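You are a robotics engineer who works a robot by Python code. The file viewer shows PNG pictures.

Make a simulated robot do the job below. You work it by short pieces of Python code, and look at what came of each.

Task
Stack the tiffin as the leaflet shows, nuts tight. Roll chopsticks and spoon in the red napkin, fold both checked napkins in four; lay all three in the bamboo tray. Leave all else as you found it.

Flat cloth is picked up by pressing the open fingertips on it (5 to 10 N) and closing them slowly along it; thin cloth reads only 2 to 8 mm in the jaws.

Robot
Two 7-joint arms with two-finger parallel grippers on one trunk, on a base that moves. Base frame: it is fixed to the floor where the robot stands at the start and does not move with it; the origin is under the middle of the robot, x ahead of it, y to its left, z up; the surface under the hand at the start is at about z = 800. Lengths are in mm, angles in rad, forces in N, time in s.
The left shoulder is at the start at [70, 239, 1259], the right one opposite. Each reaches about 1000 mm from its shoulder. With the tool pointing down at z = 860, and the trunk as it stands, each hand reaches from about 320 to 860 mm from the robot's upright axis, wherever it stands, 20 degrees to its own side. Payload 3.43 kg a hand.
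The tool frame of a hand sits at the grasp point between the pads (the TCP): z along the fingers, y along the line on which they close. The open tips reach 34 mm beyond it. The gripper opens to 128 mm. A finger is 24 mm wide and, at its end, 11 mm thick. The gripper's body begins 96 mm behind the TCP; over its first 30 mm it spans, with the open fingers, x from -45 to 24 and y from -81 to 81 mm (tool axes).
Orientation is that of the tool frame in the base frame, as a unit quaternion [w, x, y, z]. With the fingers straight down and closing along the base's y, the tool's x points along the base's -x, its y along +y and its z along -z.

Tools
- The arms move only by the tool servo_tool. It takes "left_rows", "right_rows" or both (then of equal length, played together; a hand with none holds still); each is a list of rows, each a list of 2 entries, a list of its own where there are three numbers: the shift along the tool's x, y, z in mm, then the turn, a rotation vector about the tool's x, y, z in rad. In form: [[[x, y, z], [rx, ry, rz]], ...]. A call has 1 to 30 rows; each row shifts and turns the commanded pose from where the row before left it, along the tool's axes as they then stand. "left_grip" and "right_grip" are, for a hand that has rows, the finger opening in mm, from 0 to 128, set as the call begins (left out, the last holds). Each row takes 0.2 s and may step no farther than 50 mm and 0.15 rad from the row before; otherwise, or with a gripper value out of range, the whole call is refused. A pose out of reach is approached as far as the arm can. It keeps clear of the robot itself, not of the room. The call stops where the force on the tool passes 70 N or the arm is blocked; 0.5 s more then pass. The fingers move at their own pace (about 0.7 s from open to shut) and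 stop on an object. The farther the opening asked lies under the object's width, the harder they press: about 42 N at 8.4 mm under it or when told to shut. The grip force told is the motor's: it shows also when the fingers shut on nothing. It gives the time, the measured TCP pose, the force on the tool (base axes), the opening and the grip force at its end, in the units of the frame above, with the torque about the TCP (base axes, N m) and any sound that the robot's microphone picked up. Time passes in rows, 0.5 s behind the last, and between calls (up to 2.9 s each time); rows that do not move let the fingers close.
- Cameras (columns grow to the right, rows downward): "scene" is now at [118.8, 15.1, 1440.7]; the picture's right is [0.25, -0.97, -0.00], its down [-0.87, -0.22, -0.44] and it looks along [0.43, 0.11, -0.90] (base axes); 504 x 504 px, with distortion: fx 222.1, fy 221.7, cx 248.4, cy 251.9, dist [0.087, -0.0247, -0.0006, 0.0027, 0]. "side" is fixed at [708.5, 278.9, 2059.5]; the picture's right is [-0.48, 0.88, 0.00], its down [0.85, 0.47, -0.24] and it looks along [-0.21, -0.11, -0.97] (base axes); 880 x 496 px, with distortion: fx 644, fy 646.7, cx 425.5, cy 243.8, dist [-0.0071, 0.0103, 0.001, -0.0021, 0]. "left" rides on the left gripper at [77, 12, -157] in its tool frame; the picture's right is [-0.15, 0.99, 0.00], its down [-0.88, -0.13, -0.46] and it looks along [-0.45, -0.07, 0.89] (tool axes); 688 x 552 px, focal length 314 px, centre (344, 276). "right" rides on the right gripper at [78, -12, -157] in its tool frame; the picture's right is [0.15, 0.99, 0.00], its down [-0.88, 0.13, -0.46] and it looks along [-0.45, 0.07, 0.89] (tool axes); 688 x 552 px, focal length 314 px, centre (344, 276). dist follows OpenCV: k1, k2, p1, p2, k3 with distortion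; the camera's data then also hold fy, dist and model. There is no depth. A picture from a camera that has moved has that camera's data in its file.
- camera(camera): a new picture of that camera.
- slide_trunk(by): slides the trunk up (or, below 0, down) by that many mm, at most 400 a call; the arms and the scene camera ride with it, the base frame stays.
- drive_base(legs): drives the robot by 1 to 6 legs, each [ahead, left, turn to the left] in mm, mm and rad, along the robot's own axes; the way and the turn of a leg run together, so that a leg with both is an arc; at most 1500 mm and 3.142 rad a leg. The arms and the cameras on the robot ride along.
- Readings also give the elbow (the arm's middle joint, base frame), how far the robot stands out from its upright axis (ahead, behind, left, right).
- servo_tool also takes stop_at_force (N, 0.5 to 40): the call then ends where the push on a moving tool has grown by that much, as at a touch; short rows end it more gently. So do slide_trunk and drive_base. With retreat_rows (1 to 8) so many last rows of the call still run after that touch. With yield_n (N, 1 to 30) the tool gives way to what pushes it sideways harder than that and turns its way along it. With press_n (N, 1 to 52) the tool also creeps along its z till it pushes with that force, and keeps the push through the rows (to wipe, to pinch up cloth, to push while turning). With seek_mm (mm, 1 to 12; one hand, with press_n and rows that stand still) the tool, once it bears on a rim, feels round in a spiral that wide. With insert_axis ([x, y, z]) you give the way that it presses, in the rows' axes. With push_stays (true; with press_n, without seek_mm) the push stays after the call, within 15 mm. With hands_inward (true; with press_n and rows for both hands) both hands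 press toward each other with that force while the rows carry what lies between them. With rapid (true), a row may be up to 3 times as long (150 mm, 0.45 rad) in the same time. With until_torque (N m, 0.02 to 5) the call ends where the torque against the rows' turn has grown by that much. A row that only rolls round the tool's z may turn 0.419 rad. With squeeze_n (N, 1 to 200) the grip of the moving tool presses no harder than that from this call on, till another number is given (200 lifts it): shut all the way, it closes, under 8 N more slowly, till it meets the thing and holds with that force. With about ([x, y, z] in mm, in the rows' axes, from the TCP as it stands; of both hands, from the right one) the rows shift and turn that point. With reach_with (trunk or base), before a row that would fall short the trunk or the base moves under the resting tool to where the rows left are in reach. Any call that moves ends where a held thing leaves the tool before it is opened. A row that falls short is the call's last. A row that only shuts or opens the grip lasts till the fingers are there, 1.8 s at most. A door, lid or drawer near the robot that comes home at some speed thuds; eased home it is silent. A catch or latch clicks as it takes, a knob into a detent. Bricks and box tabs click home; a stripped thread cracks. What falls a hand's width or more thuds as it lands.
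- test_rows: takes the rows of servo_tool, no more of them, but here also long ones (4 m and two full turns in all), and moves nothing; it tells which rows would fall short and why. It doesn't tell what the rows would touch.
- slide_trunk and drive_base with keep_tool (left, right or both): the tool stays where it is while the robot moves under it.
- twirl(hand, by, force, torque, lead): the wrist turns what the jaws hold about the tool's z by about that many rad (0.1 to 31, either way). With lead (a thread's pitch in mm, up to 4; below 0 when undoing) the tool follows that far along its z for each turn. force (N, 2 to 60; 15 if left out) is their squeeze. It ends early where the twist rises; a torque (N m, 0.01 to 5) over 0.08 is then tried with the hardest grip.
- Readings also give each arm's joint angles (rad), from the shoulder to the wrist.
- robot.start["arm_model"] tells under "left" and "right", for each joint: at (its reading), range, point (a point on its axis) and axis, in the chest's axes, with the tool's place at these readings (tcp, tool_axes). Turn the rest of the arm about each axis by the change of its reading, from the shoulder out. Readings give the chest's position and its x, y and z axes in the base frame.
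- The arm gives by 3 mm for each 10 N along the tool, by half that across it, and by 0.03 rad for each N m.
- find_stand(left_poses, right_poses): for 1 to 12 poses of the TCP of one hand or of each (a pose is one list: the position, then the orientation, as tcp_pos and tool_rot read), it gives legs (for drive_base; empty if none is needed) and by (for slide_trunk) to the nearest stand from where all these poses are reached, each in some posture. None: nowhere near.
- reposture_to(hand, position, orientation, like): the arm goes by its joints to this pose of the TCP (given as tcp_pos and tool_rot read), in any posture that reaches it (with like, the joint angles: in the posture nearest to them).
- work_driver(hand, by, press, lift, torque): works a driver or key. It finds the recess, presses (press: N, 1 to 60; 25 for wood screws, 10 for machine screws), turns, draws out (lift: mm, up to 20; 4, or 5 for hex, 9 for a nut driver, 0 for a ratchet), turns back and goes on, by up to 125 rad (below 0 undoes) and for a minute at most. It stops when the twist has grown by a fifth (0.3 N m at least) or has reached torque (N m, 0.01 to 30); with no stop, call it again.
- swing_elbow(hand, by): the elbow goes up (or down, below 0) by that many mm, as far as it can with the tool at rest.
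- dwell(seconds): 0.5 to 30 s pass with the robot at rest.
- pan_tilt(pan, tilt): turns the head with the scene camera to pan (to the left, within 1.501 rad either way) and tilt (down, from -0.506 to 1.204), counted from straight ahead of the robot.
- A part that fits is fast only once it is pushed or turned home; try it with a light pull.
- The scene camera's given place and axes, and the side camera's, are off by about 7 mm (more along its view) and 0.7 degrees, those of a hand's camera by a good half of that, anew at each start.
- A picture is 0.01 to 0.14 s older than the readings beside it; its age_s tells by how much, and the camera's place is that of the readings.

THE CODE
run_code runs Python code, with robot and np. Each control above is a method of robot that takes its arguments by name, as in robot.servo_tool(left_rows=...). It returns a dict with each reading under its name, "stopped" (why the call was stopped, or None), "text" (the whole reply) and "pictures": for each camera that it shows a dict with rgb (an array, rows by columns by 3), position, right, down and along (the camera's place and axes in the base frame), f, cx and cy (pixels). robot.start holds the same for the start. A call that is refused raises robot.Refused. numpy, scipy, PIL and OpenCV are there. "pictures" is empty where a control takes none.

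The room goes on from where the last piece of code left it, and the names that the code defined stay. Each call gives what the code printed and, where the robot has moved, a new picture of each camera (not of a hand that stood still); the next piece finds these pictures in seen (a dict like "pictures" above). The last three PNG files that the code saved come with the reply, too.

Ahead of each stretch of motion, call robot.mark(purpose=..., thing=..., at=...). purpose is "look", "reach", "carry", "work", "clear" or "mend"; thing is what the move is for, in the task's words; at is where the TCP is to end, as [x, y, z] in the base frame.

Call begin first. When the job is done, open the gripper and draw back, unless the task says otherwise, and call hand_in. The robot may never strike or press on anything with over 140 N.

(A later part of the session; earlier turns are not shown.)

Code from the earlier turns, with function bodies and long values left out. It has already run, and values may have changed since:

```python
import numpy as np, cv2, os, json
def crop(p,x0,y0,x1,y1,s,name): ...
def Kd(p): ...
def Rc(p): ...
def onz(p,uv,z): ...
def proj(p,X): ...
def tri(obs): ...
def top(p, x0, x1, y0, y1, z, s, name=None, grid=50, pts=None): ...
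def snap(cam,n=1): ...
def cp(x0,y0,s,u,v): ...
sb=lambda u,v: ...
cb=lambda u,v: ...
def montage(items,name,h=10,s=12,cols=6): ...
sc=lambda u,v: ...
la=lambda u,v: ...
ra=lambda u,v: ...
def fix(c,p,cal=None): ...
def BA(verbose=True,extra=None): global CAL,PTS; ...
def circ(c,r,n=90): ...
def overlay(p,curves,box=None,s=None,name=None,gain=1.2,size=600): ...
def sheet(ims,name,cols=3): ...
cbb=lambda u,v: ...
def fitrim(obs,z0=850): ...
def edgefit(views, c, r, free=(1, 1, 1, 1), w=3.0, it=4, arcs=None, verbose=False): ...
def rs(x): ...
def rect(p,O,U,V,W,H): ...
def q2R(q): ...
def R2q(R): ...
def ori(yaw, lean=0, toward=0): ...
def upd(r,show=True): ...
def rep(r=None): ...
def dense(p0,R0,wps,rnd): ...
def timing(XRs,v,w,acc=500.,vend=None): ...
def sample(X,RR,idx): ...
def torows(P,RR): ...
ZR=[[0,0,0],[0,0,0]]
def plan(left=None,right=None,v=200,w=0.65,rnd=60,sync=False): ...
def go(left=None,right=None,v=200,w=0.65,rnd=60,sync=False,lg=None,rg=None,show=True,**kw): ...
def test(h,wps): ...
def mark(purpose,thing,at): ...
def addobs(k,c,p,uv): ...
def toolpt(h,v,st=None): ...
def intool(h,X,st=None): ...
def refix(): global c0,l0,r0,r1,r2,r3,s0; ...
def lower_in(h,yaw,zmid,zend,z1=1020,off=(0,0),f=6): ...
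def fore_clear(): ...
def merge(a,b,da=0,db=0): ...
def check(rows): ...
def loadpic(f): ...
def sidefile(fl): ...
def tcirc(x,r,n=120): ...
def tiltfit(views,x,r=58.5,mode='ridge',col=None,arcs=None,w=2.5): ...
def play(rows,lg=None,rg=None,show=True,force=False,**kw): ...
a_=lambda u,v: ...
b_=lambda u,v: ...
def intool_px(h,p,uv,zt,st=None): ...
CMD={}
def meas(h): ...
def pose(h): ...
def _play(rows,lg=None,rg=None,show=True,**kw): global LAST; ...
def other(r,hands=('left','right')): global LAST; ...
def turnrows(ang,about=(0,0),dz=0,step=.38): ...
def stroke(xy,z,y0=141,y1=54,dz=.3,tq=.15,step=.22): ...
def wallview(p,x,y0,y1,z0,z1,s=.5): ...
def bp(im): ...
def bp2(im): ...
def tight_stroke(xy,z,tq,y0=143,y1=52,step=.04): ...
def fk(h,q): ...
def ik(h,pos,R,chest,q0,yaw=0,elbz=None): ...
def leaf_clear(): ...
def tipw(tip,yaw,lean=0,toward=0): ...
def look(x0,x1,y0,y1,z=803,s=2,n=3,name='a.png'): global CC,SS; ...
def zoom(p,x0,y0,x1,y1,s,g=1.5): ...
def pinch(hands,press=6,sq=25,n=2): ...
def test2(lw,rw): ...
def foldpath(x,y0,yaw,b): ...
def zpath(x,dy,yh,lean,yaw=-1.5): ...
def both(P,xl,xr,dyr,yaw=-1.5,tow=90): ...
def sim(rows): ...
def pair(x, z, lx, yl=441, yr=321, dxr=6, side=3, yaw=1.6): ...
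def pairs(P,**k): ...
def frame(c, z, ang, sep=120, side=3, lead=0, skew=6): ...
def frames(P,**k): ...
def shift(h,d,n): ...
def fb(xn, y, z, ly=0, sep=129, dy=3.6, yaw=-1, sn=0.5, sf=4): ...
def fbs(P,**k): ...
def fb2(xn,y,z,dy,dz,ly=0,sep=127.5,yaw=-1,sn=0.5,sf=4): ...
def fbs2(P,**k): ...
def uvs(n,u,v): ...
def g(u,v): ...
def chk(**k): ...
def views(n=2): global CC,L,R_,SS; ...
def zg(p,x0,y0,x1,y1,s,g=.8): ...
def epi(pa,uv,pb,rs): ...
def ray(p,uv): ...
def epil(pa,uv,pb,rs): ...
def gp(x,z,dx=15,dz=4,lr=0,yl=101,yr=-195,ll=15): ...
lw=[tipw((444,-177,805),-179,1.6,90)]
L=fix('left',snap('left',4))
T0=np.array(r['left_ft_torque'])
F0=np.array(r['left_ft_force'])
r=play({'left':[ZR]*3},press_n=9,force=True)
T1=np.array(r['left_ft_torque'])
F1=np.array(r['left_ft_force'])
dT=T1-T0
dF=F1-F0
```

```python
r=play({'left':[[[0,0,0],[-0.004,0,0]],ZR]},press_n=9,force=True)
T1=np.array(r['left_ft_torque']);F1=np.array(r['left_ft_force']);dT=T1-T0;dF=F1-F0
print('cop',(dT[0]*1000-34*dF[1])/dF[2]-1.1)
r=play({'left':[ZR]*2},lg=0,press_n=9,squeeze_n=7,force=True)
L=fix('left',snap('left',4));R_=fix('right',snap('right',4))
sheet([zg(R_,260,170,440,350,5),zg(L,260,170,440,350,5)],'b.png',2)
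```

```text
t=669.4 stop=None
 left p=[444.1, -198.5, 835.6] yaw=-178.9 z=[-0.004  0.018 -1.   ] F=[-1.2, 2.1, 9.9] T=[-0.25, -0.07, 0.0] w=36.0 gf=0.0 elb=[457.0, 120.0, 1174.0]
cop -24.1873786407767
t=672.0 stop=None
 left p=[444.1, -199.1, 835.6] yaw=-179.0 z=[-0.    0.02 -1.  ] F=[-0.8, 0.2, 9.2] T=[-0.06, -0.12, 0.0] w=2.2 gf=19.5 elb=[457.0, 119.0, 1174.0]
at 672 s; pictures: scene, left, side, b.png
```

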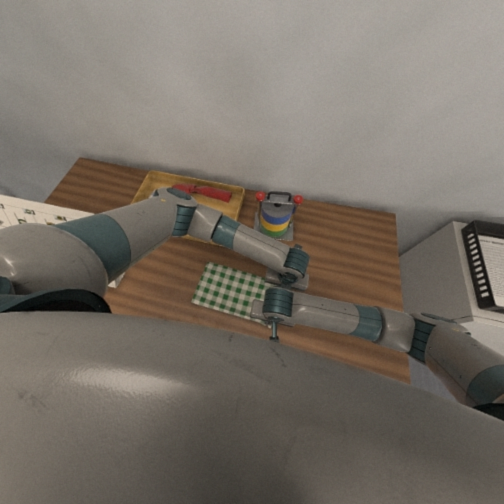

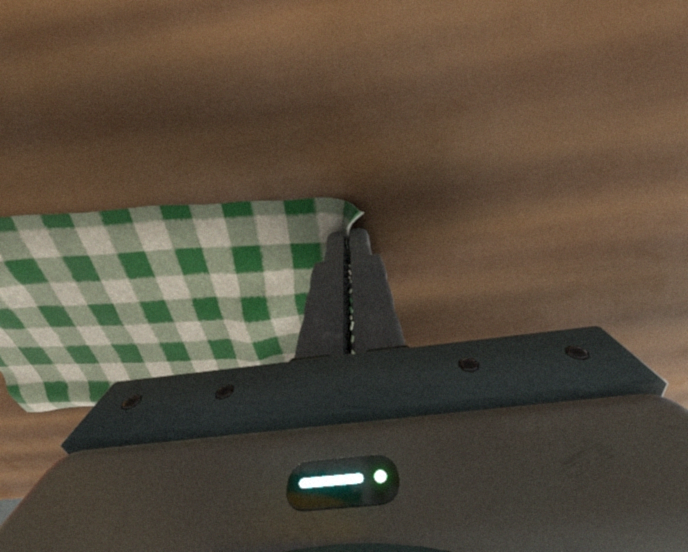

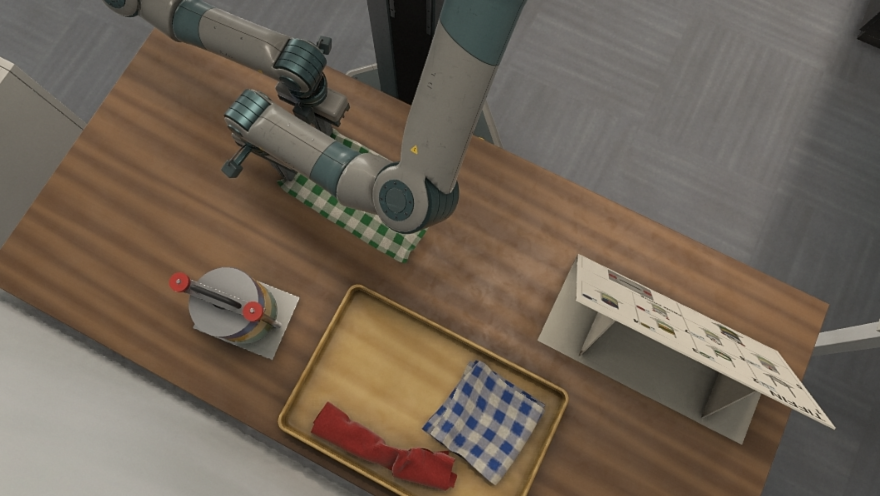

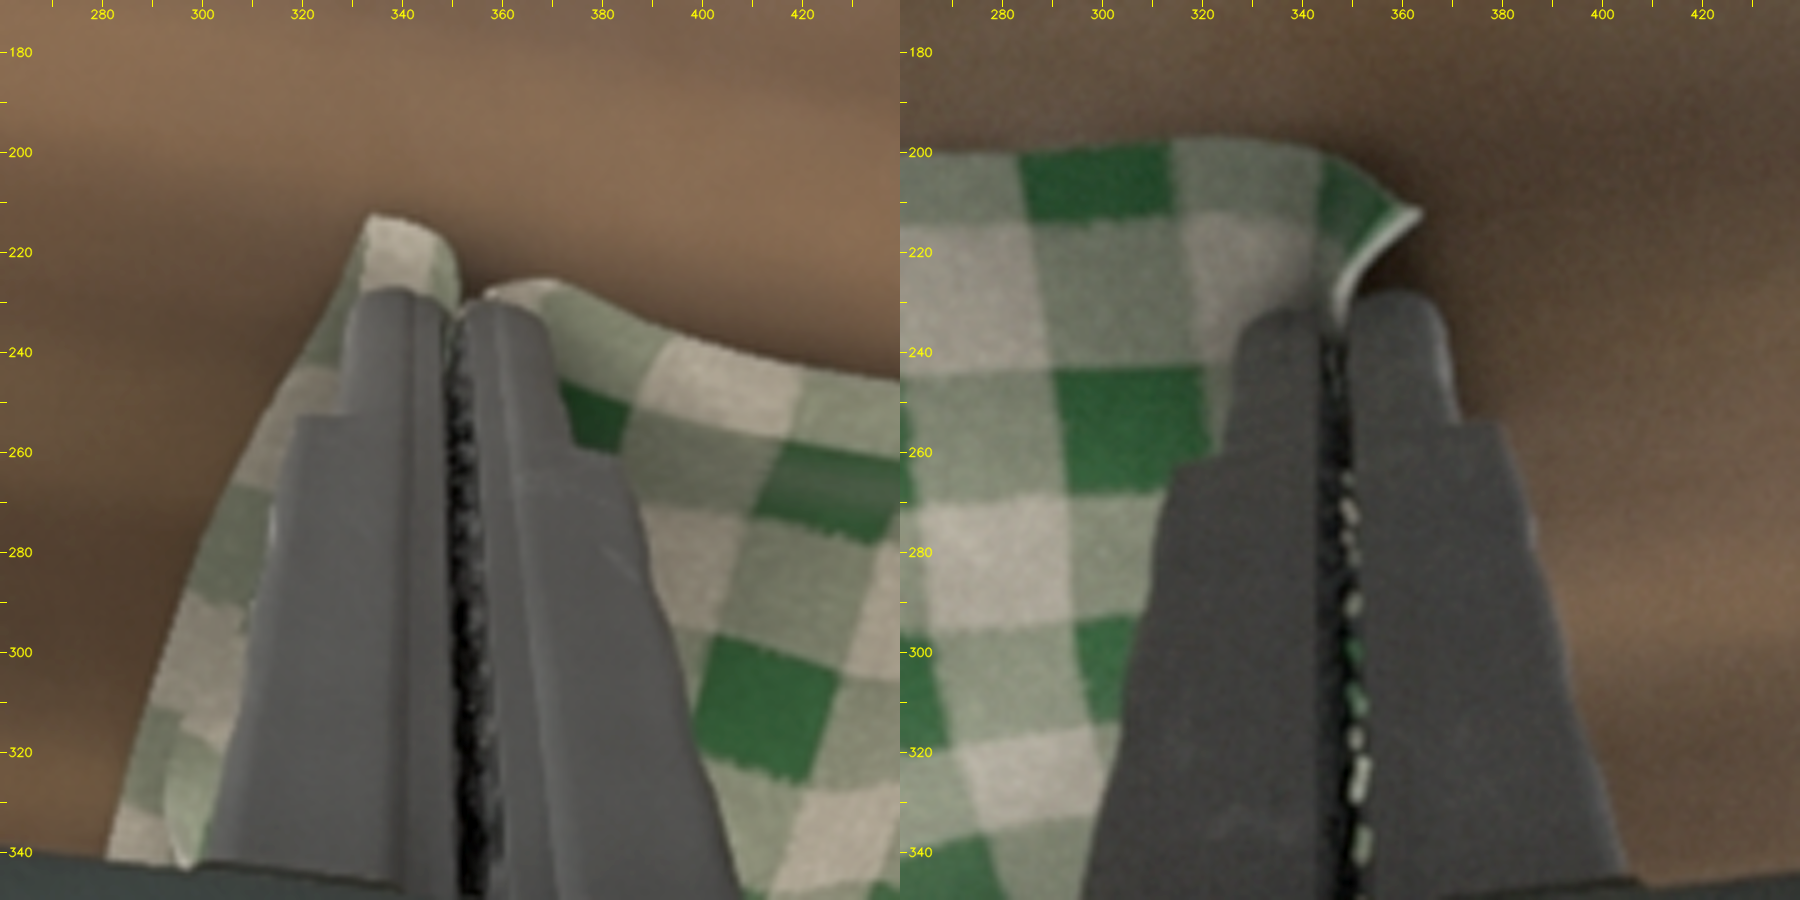

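```python
for h in('left','right'):CMD.pop(h,None)
lw=[tipw((446,-197,818),-179,1.1,100),tipw((449,-184,840),-179,1.2,150)]
rw=[tipw((327,-179,820),1.5),tipw((327,-172,840),1.5)]
mark('carry','green checked napkin',lw[-1][0])
r=go(left=lw,right=rw,v=50,w=0.4,rnd=10,sync=True,lg=0,rg=0,squeeze_n=25)
views(3)
sheet([zg(R_,260,150,440,350,5),zg(L,260,150,440,350,5)],'b.png',2)
sheet([top(R_,300,500,-250,-70,801.5,5,grid=10),top(L,300,500,-250,-70,801.5,5,grid=10)],'a.png',2)
```

```text
t=673.6 stop=None
 left p=[449.0, -184.3, 870.1] yaw=-179.0 z=[-0.02   0.016 -1.   ] F=[-0.2, 0.0, -0.7] T=[0.01, -0.01, 0.0] w=2.0 gf=24.7 elb=[469.0, 139.0, 1192.0]
 right p=[327.1, -171.7, 873.9] yaw=1.1 z=[ 0.002 -0.004 -1.   ] F=[-0.1, -0.2, -0.3] T=[0.04, -0.05, 0.0] w=2.0 gf=26.1 elb=[342.0, -508.0, 1091.0]
at 674 s; pictures: scene, right, left, side, b.png, a.png
```

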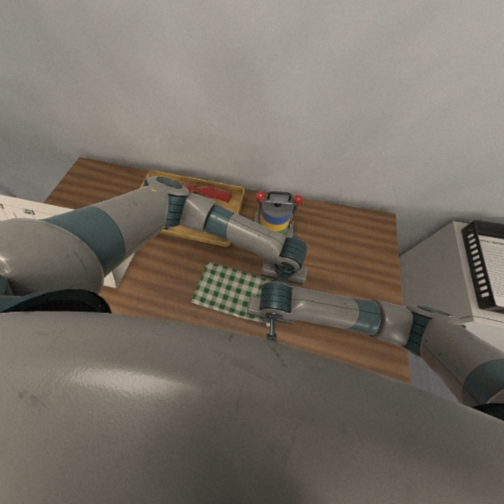

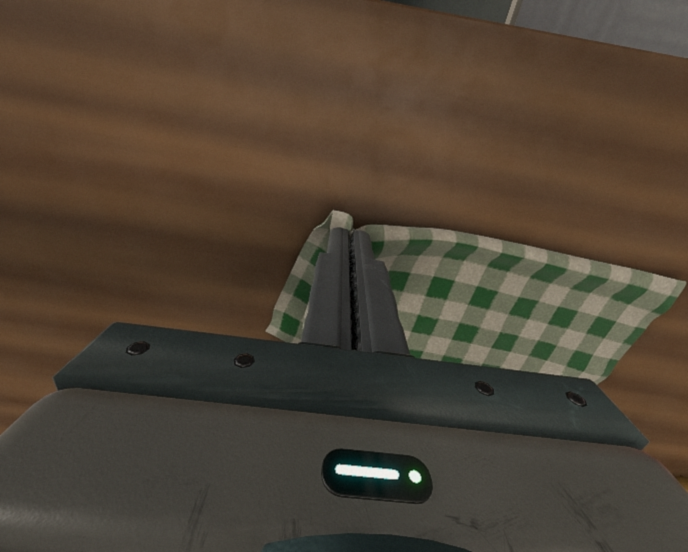

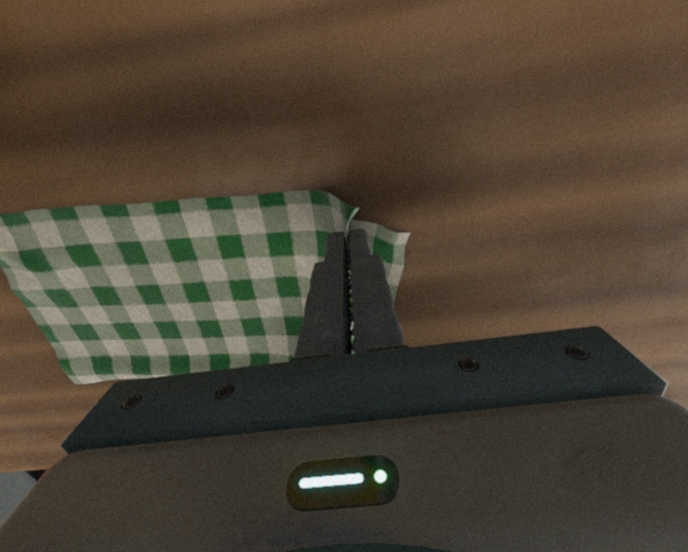

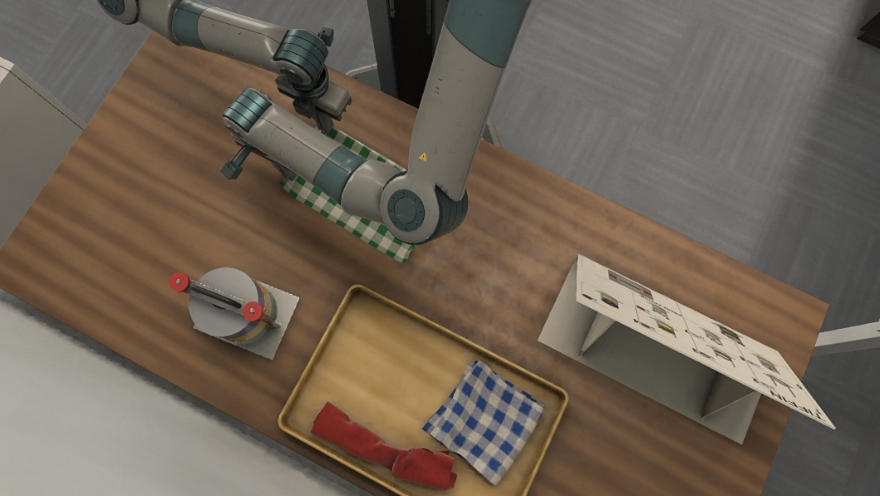

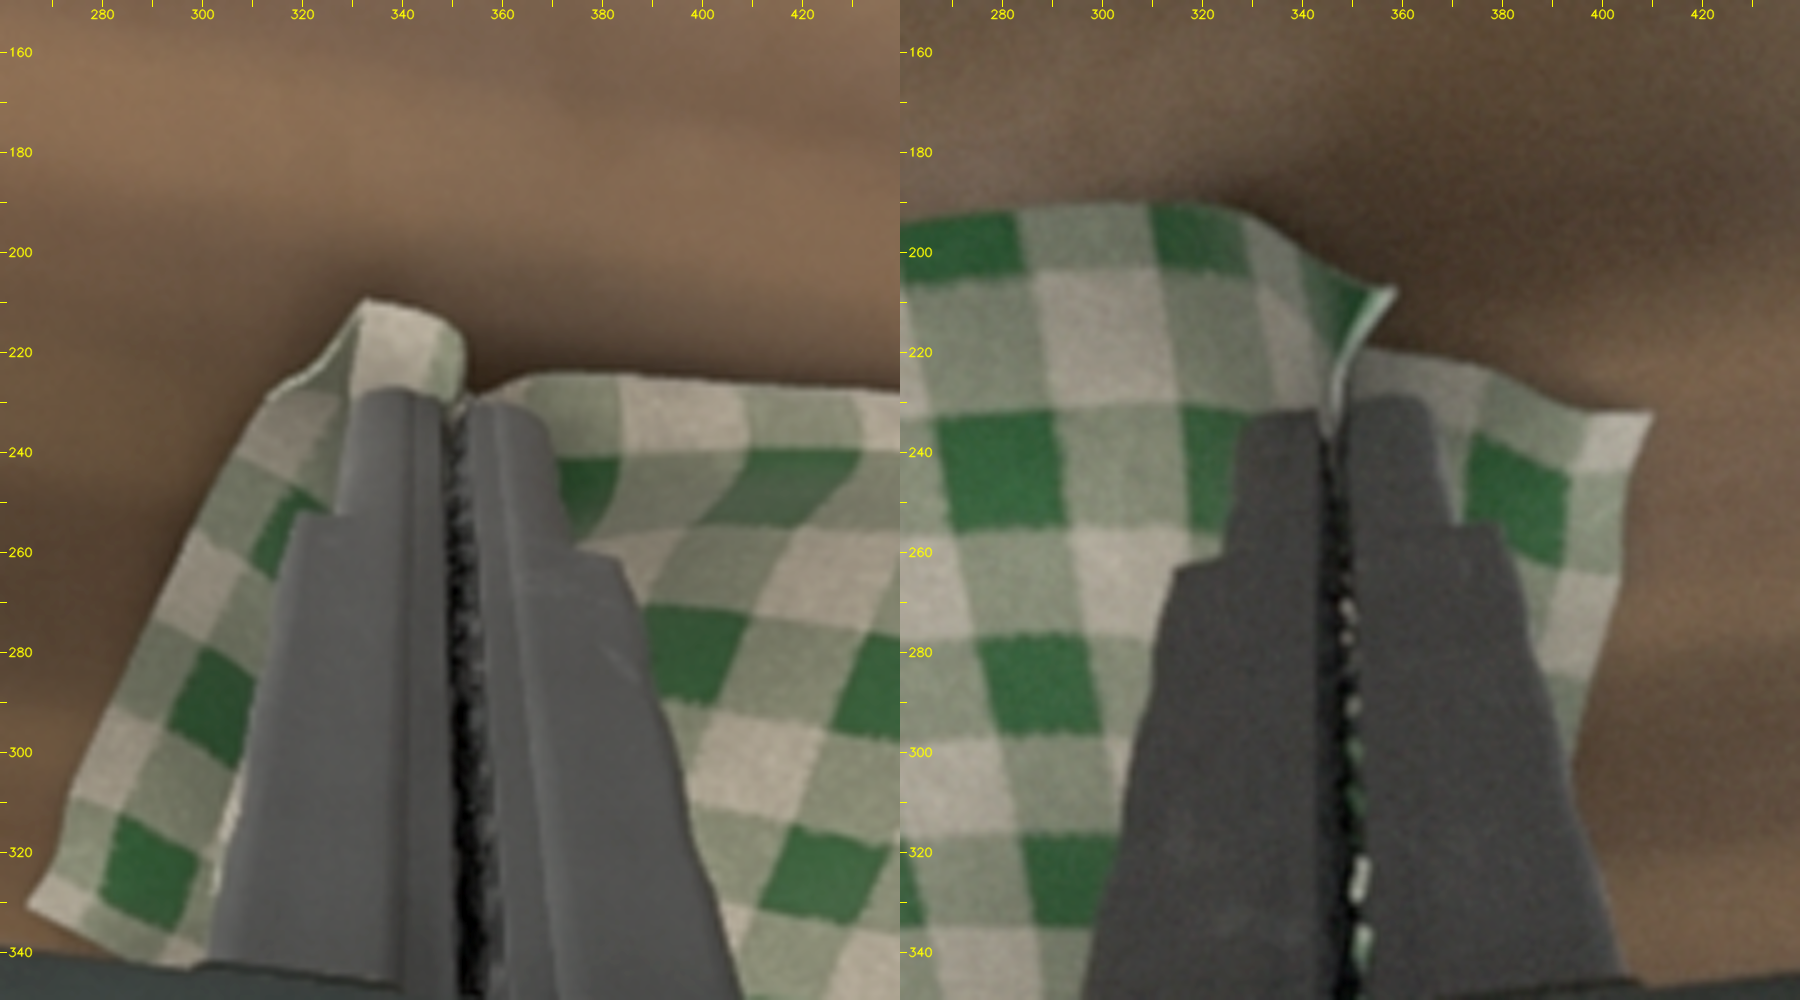

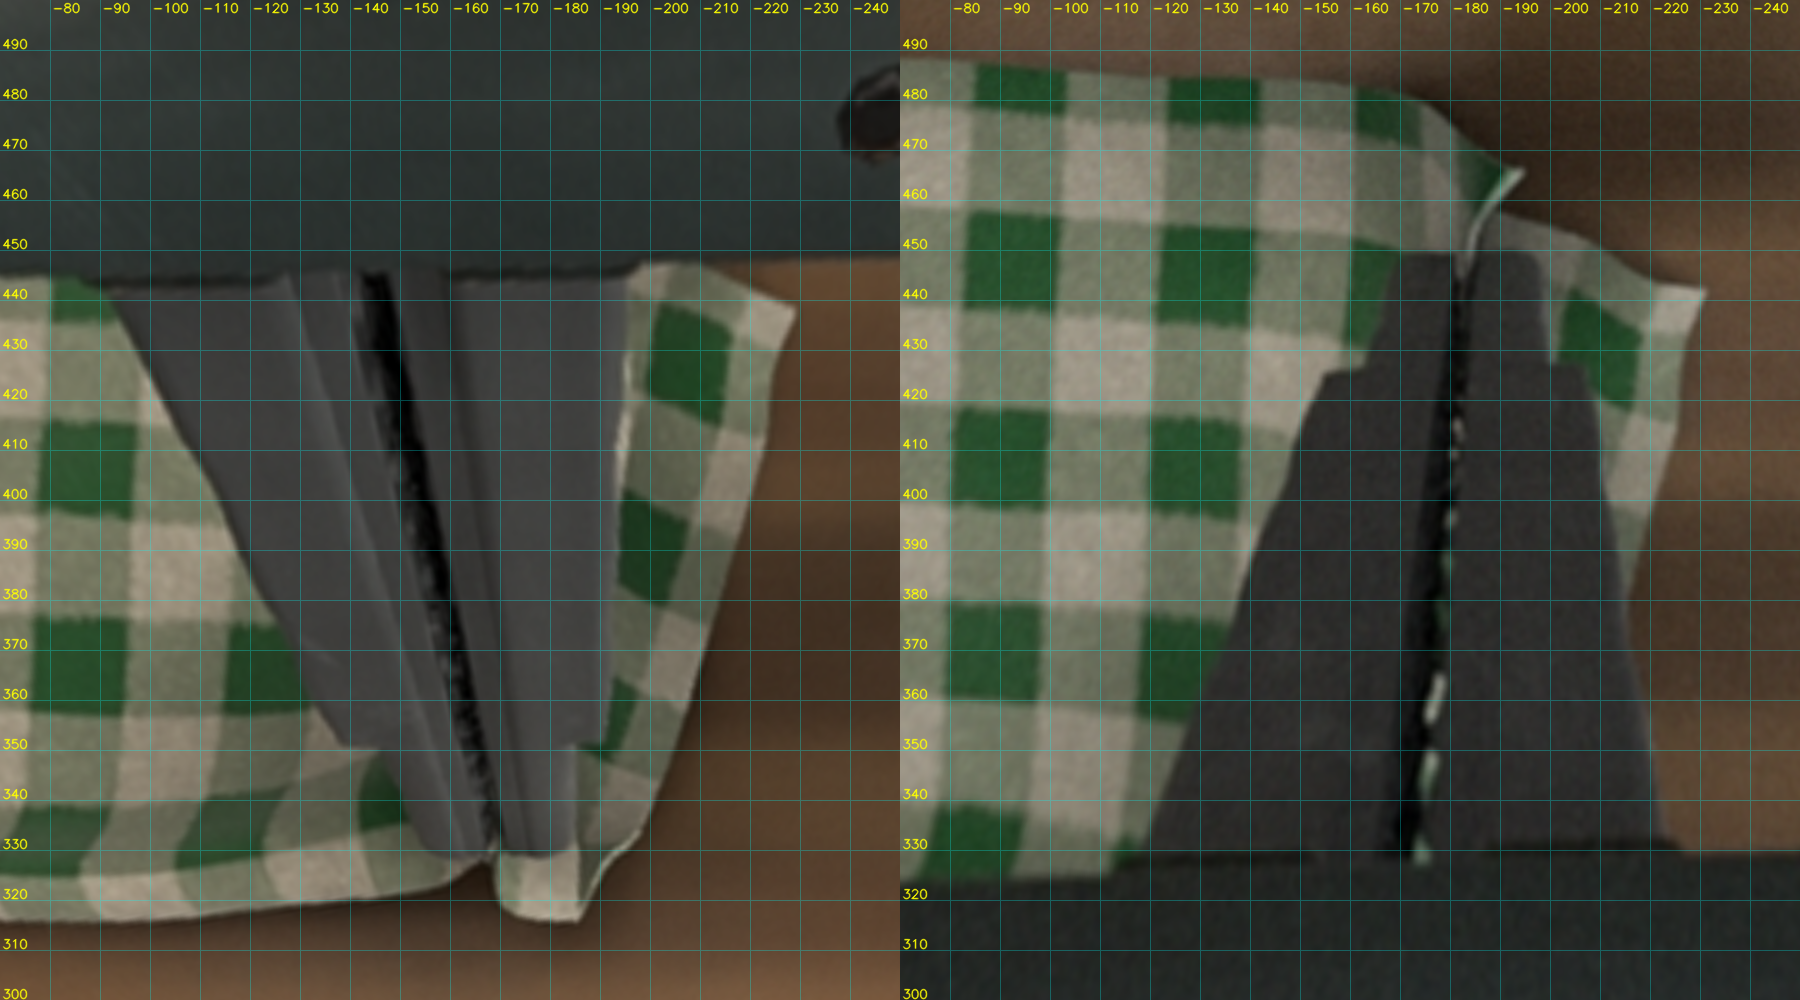

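```python
lw=[tipw((447,-181,822),-179,0.8,100),tipw((443,-178,806),-179,0.3,90)]
rw=[tipw((327,-176,822),1.5),tipw((328,-181,803.5),1.5)]
mark('mend','green checked napkin',lw[-1][0])
r=go(left=lw,right=rw,v=50,w=0.4,rnd=10,sync=True)
L=fix('left',snap('left',4));R_=fix('right',snap('right',4))
print(toolpt('left',(0,0,34)))
sheet([top(R_,300,500,-250,-90,801.5,5,grid=10),top(L,380,500,-250,-130,801.5,8,grid=10)],'b.png',2)
```

```text
t=675.1 stop=None
 left p=[442.5, -177.8, 838.2] yaw=-179.0 z=[-0.004  0.012 -1.   ] F=[-0.3, 0.3, -0.2] T=[-0.02, -0.06, 0.01] w=2.0 gf=25.8 elb=[456.0, 142.0, 1177.0]
 right p=[328.2, -180.6, 838.2] yaw=1.1 z=[ 0.002 -0.002 -1.   ] F=[-0.2, -0.2, 0.6] T=[0.02, -0.04, 0.0] w=2.0 gf=25.7 elb=[330.0, -518.0, 1087.0]
[ 442.3603449  -177.39327321  804.20271967]
at 675 s; pictures: scene, right, left, side, b.png
```

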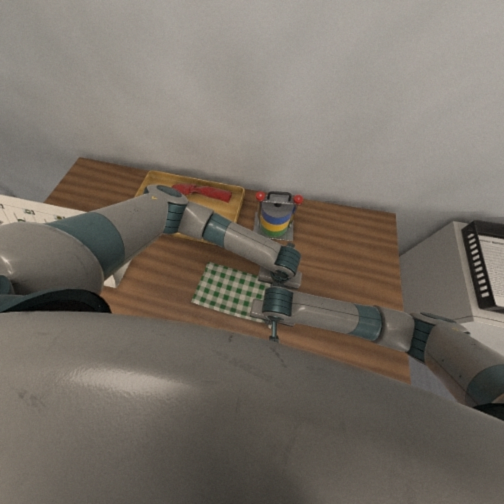

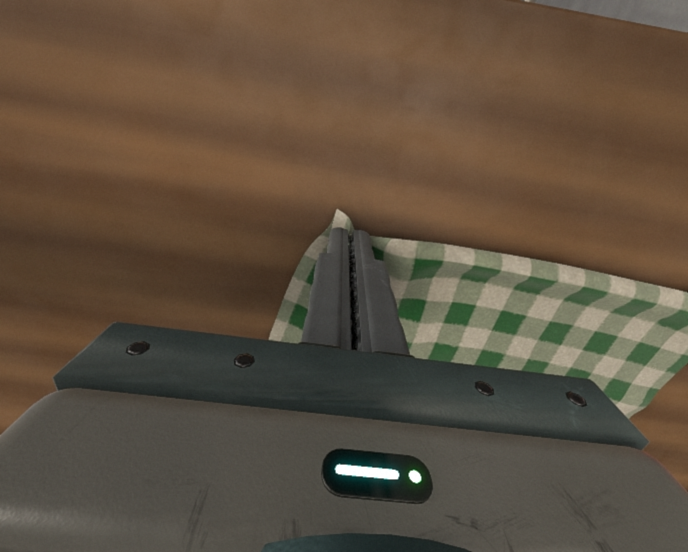

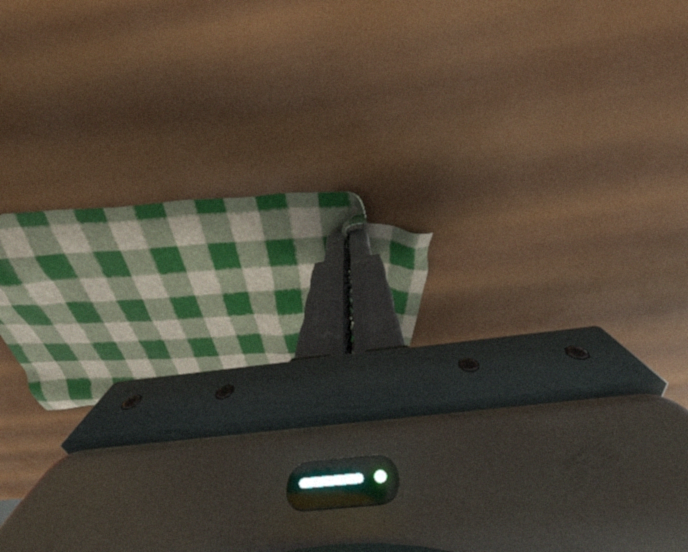

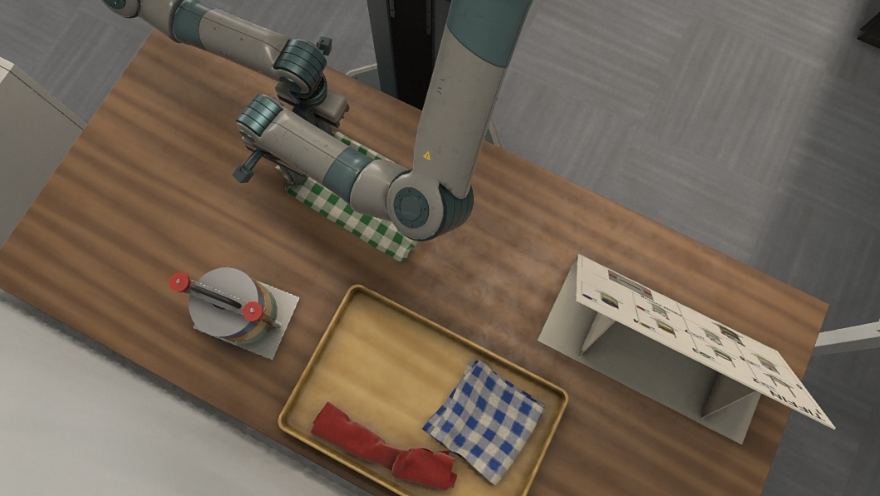

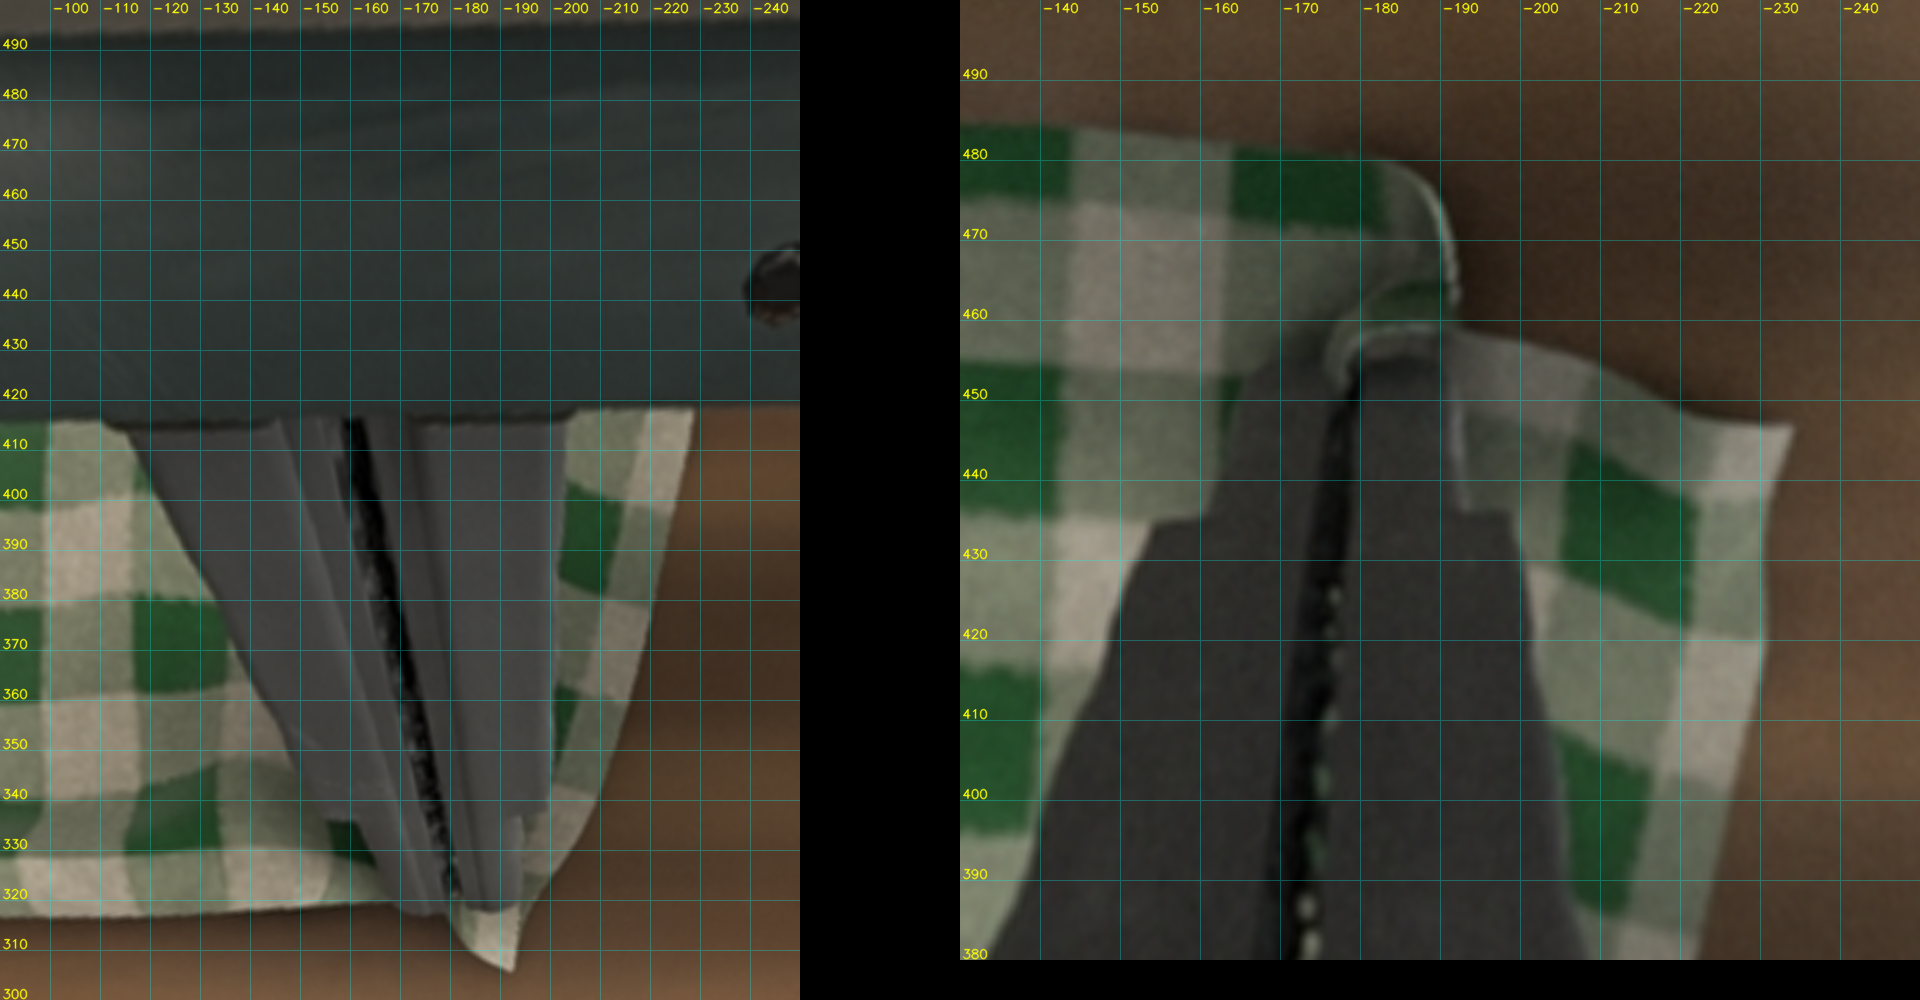

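```python
mark('mend','green checked napkin',tipw((440,-203,804),-179,0.2,90)[0])
r=go(left=[tipw((440.5,-197,806),-179,0.2,90)],v=40,show=False)
r=play({'left':shift('left',[0,-6,-1],2)+[ZR]},lg=40)
T0=np.array(r['left_ft_torque']);F0=np.array(r['left_ft_force'])
L=fix('left',snap('left',4))
print(toolpt('left',(0,20,34)).round(1),toolpt('left',(0,-20,34)).round(1))
sheet([top(L,380,500,-250,-130,801.5,8,grid=10),zg(L,260,170,440,350,5)],'b.png',2)
```

```text
t=677.3 stop=None
 left p=[440.9, -202.4, 838.1] yaw=-179.0 z=[-0.004  0.006 -1.   ] F=[-0.6, 0.4, -0.3] T=[-0.07, -0.12, 0.03] w=40.0 gf=0.0 elb=[456.0, 120.0, 1173.0]
[ 441.1 -222.2  804. ] [ 440.4 -182.2  804.2]
at 677 s; pictures: scene, left, side, b.png
```

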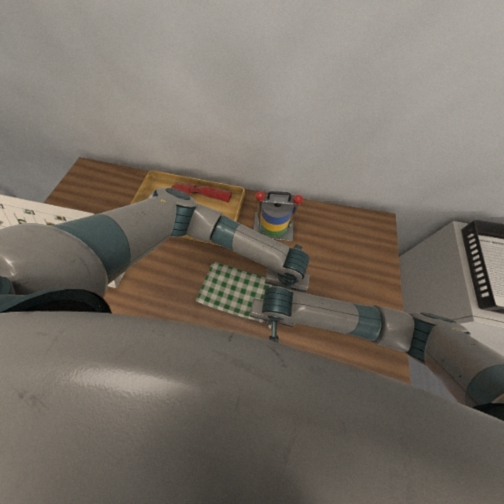

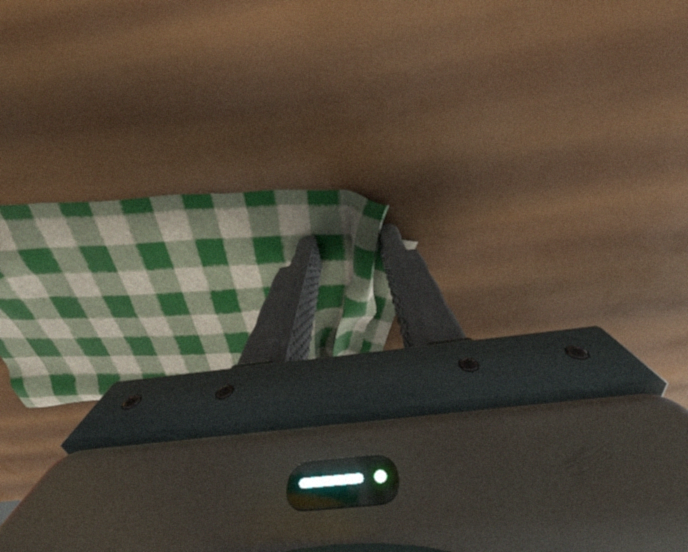

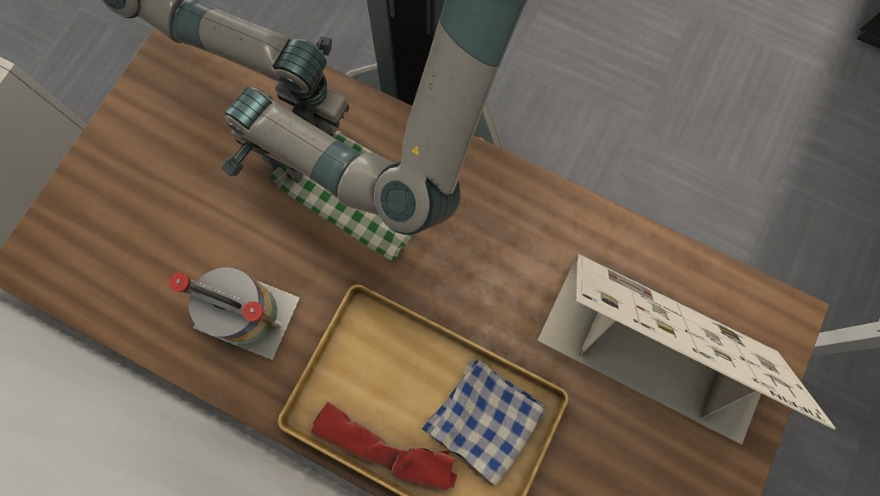

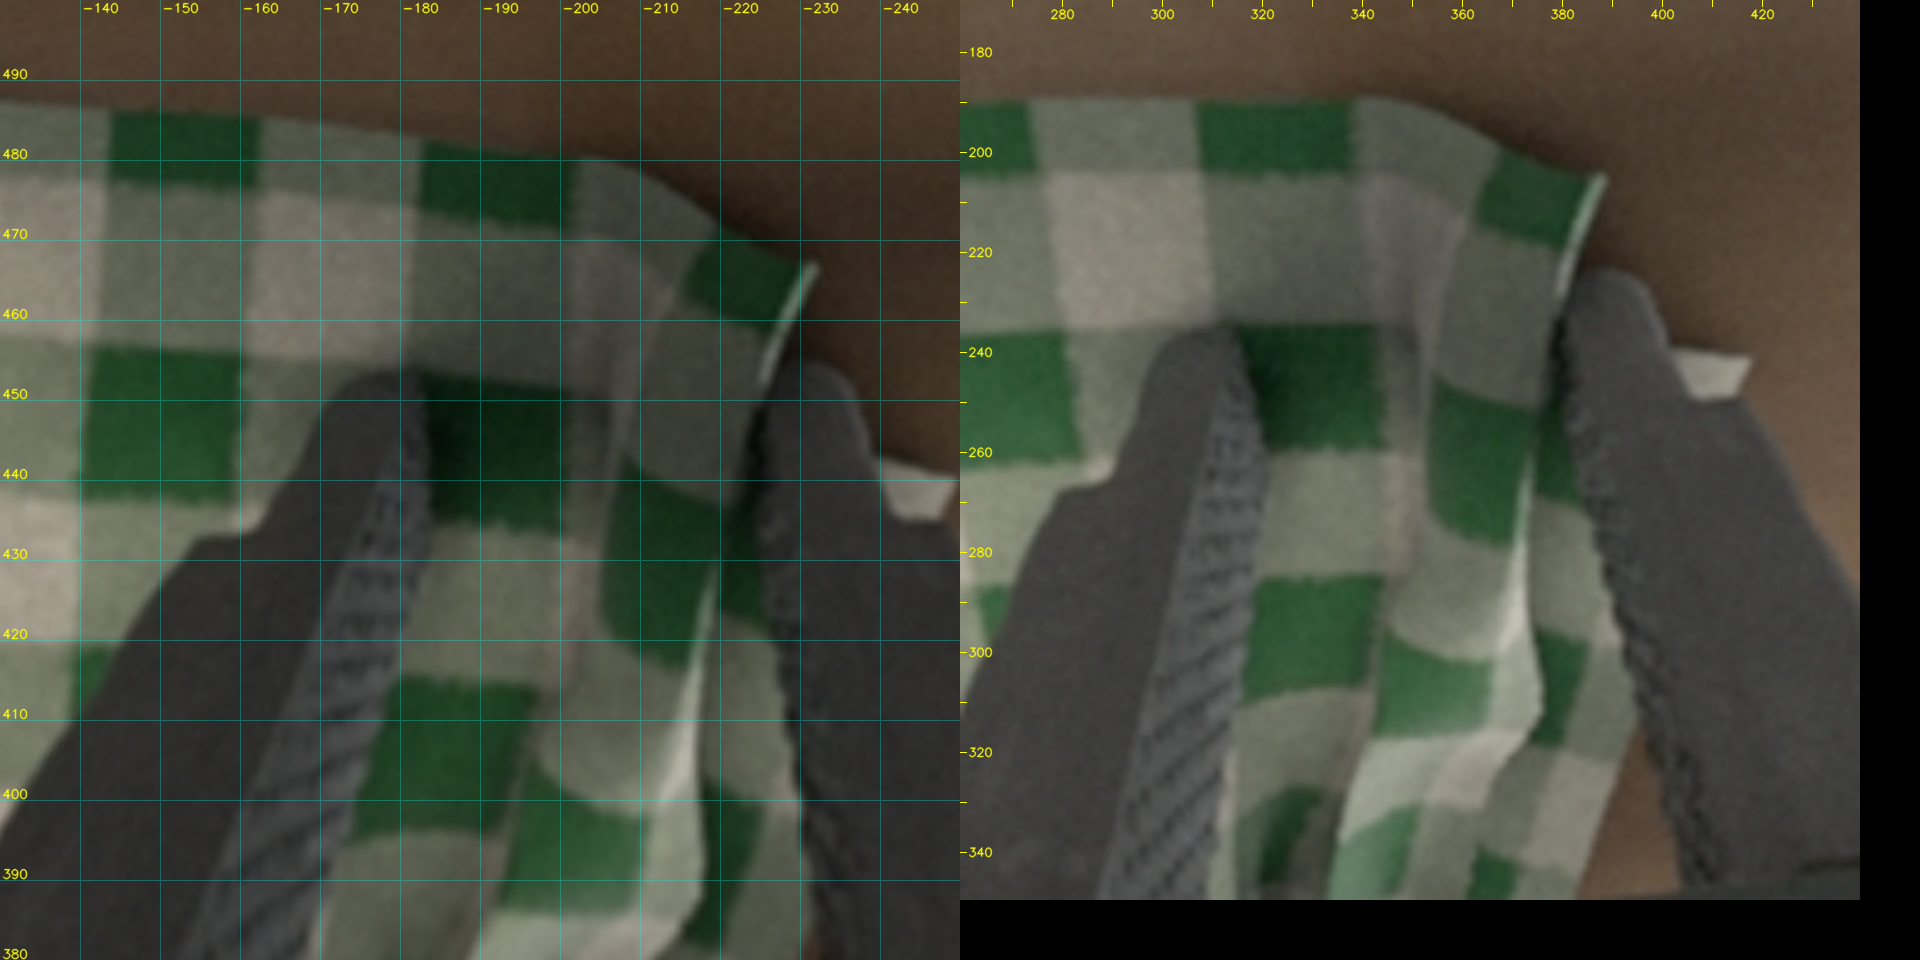

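```python
w1=tipw((433,-208,805.5),-179,3,90);w2=tipw((433,-208,803.2),-179,3,90)
mark('mend','green checked napkin',w2[0]+[17,0,-1])
r=go(left=[w1,w2],v=30,w=0.3,rnd=3,show=False)
r=play({'left':[ZR,ZR]+shift('left',[17,0,0],4)},press_n=4,force=True)
L=fix('left',snap('left',4));R_=fix('right',snap('right',4))
print(toolpt('left',(0,20,34)).round(1),toolpt('left',(0,-20,34)).round(1))
sheet([top(R_,300,500,-260,-100,801.5,5,grid=10),top(L,380,500,-260,-140,801.5,8,grid=10)],'b.png',2)
```

```text
t=680.0 stop=None
 left p=[448.1, -210.5, 836.6] yaw=-179.1 z=[-0.002  0.044 -0.999] F=[-2.7, 0.7, 4.7] T=[-0.23, -0.09, -0.06] w=40.0 gf=0.0 elb=[459.0, 102.0, 1174.0]
[ 448.3 -229.   801.8] [ 447.7 -189.   803.5]
at 680 s; pictures: scene, left, side, b.png
```

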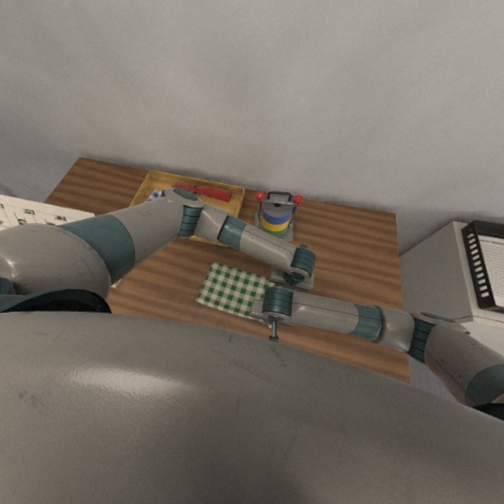

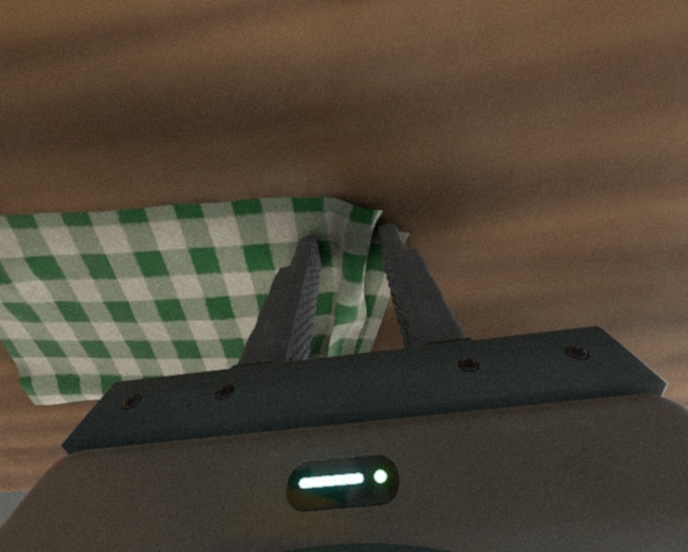

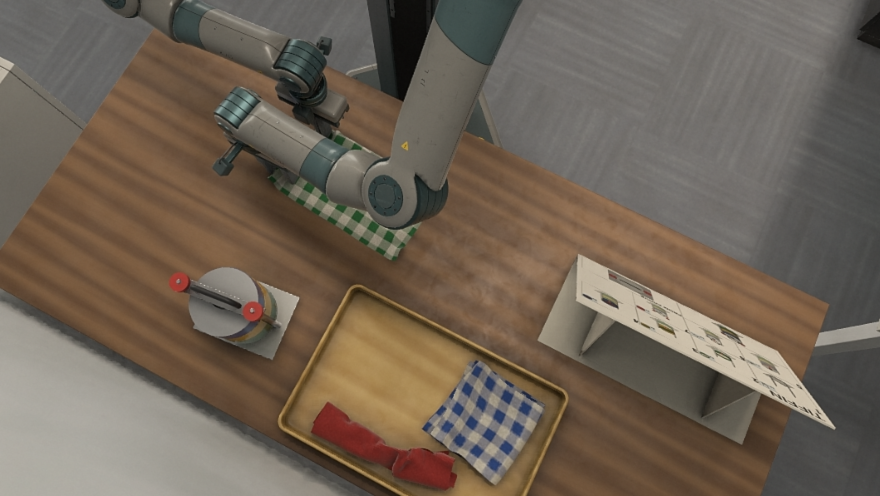

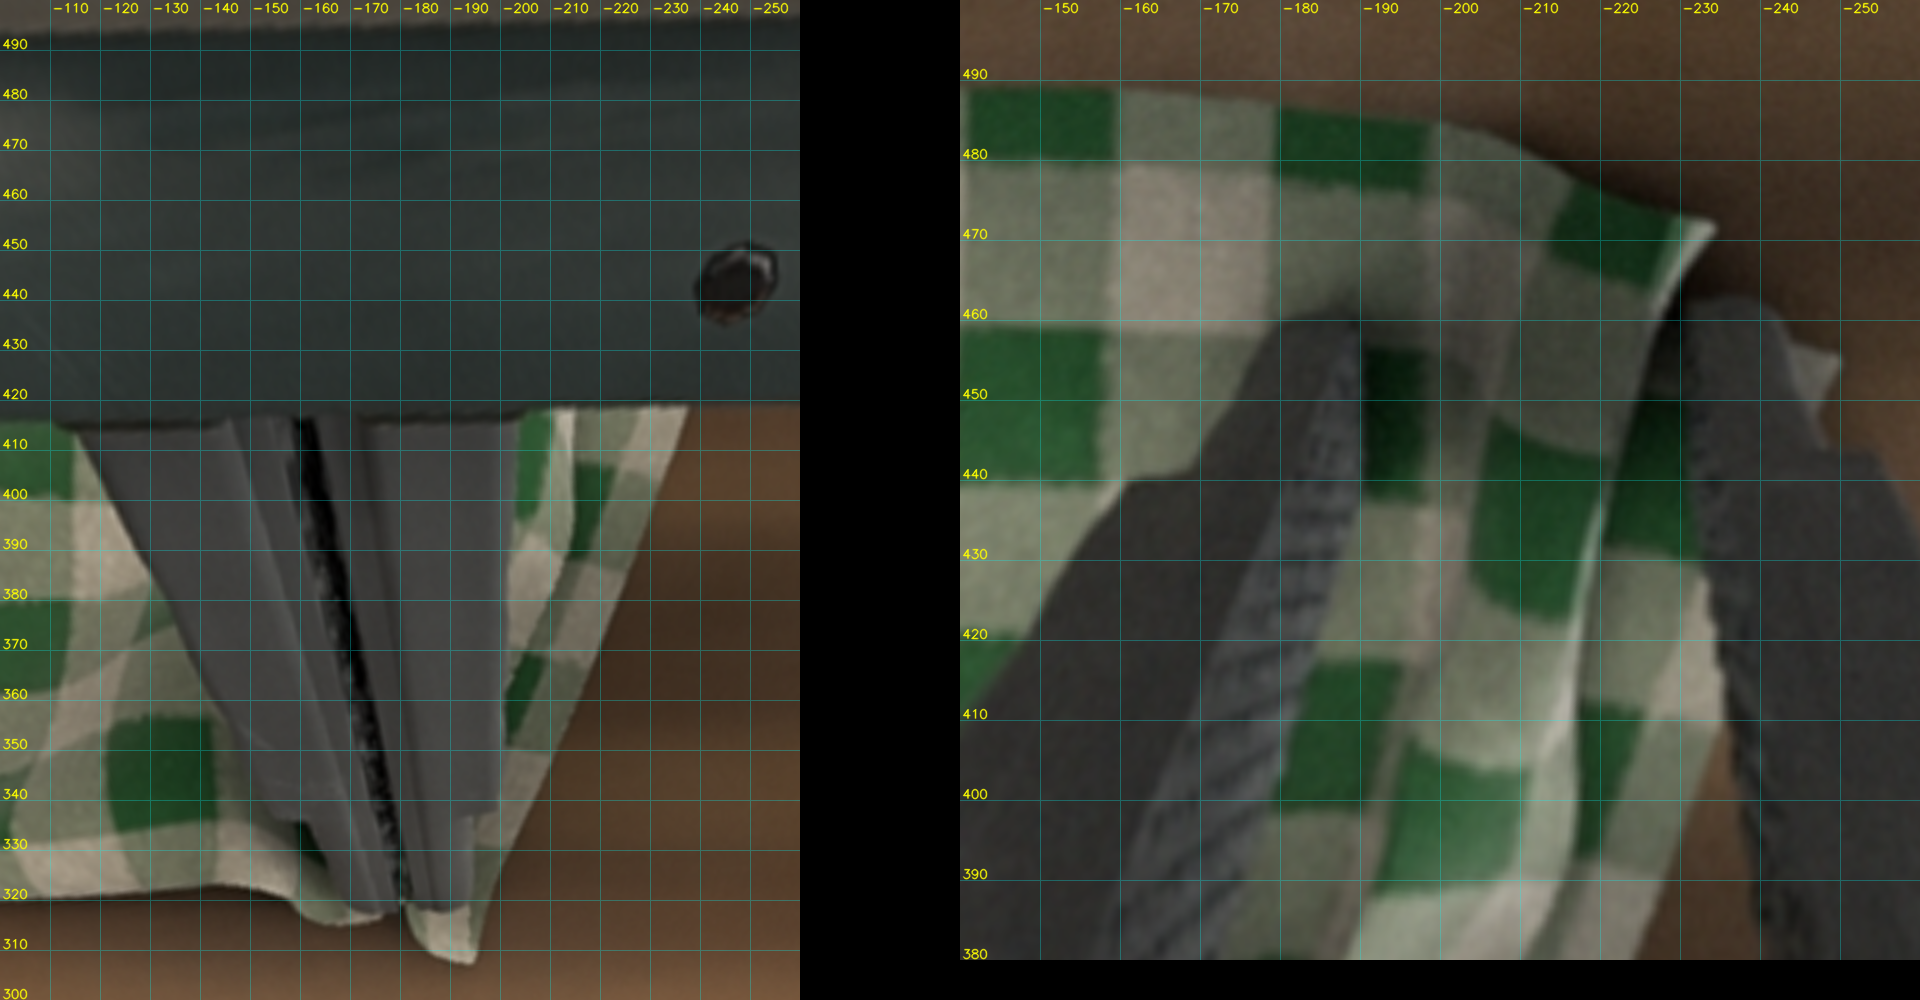

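```python
def cop(r):
    dT=np.array(r['left_ft_torque'])-T0;dF=np.array(r['left_ft_force'])-F0
    return round(float((dT[0]*1000-34*dF[1])/dF[2]),1)
mark('work','green checked napkin',pose('left')[0]+[0,1,-1])
CMD.pop('left',None)
r=play({'left':[[[0,0,0],[-0.023,0,0]],[[0,0,0],[-0.022,0,0]],ZR,ZR]},press_n=9,force=True,about=[0,24,34])
CMD.pop('left',None)
print(cop(r),toolpt('left',(0,20,34)).round(1),toolpt('left',(0,-20,34)).round(1))
```

```text
t=681.1 stop=None
 left p=[448.8, -209.3, 835.5] yaw=-179.2 z=[ 0.002  0.006 -1.   ] F=[-3.4, 1.0, 9.0] T=[0.01, -0.07, -0.01] w=40.0 gf=0.0 elb=[457.0, 112.0, 1173.0]
6.4 [ 449.1 -229.1  801.4] [ 448.6 -189.1  801.6]
at 681 s; pictures: scene, side
```

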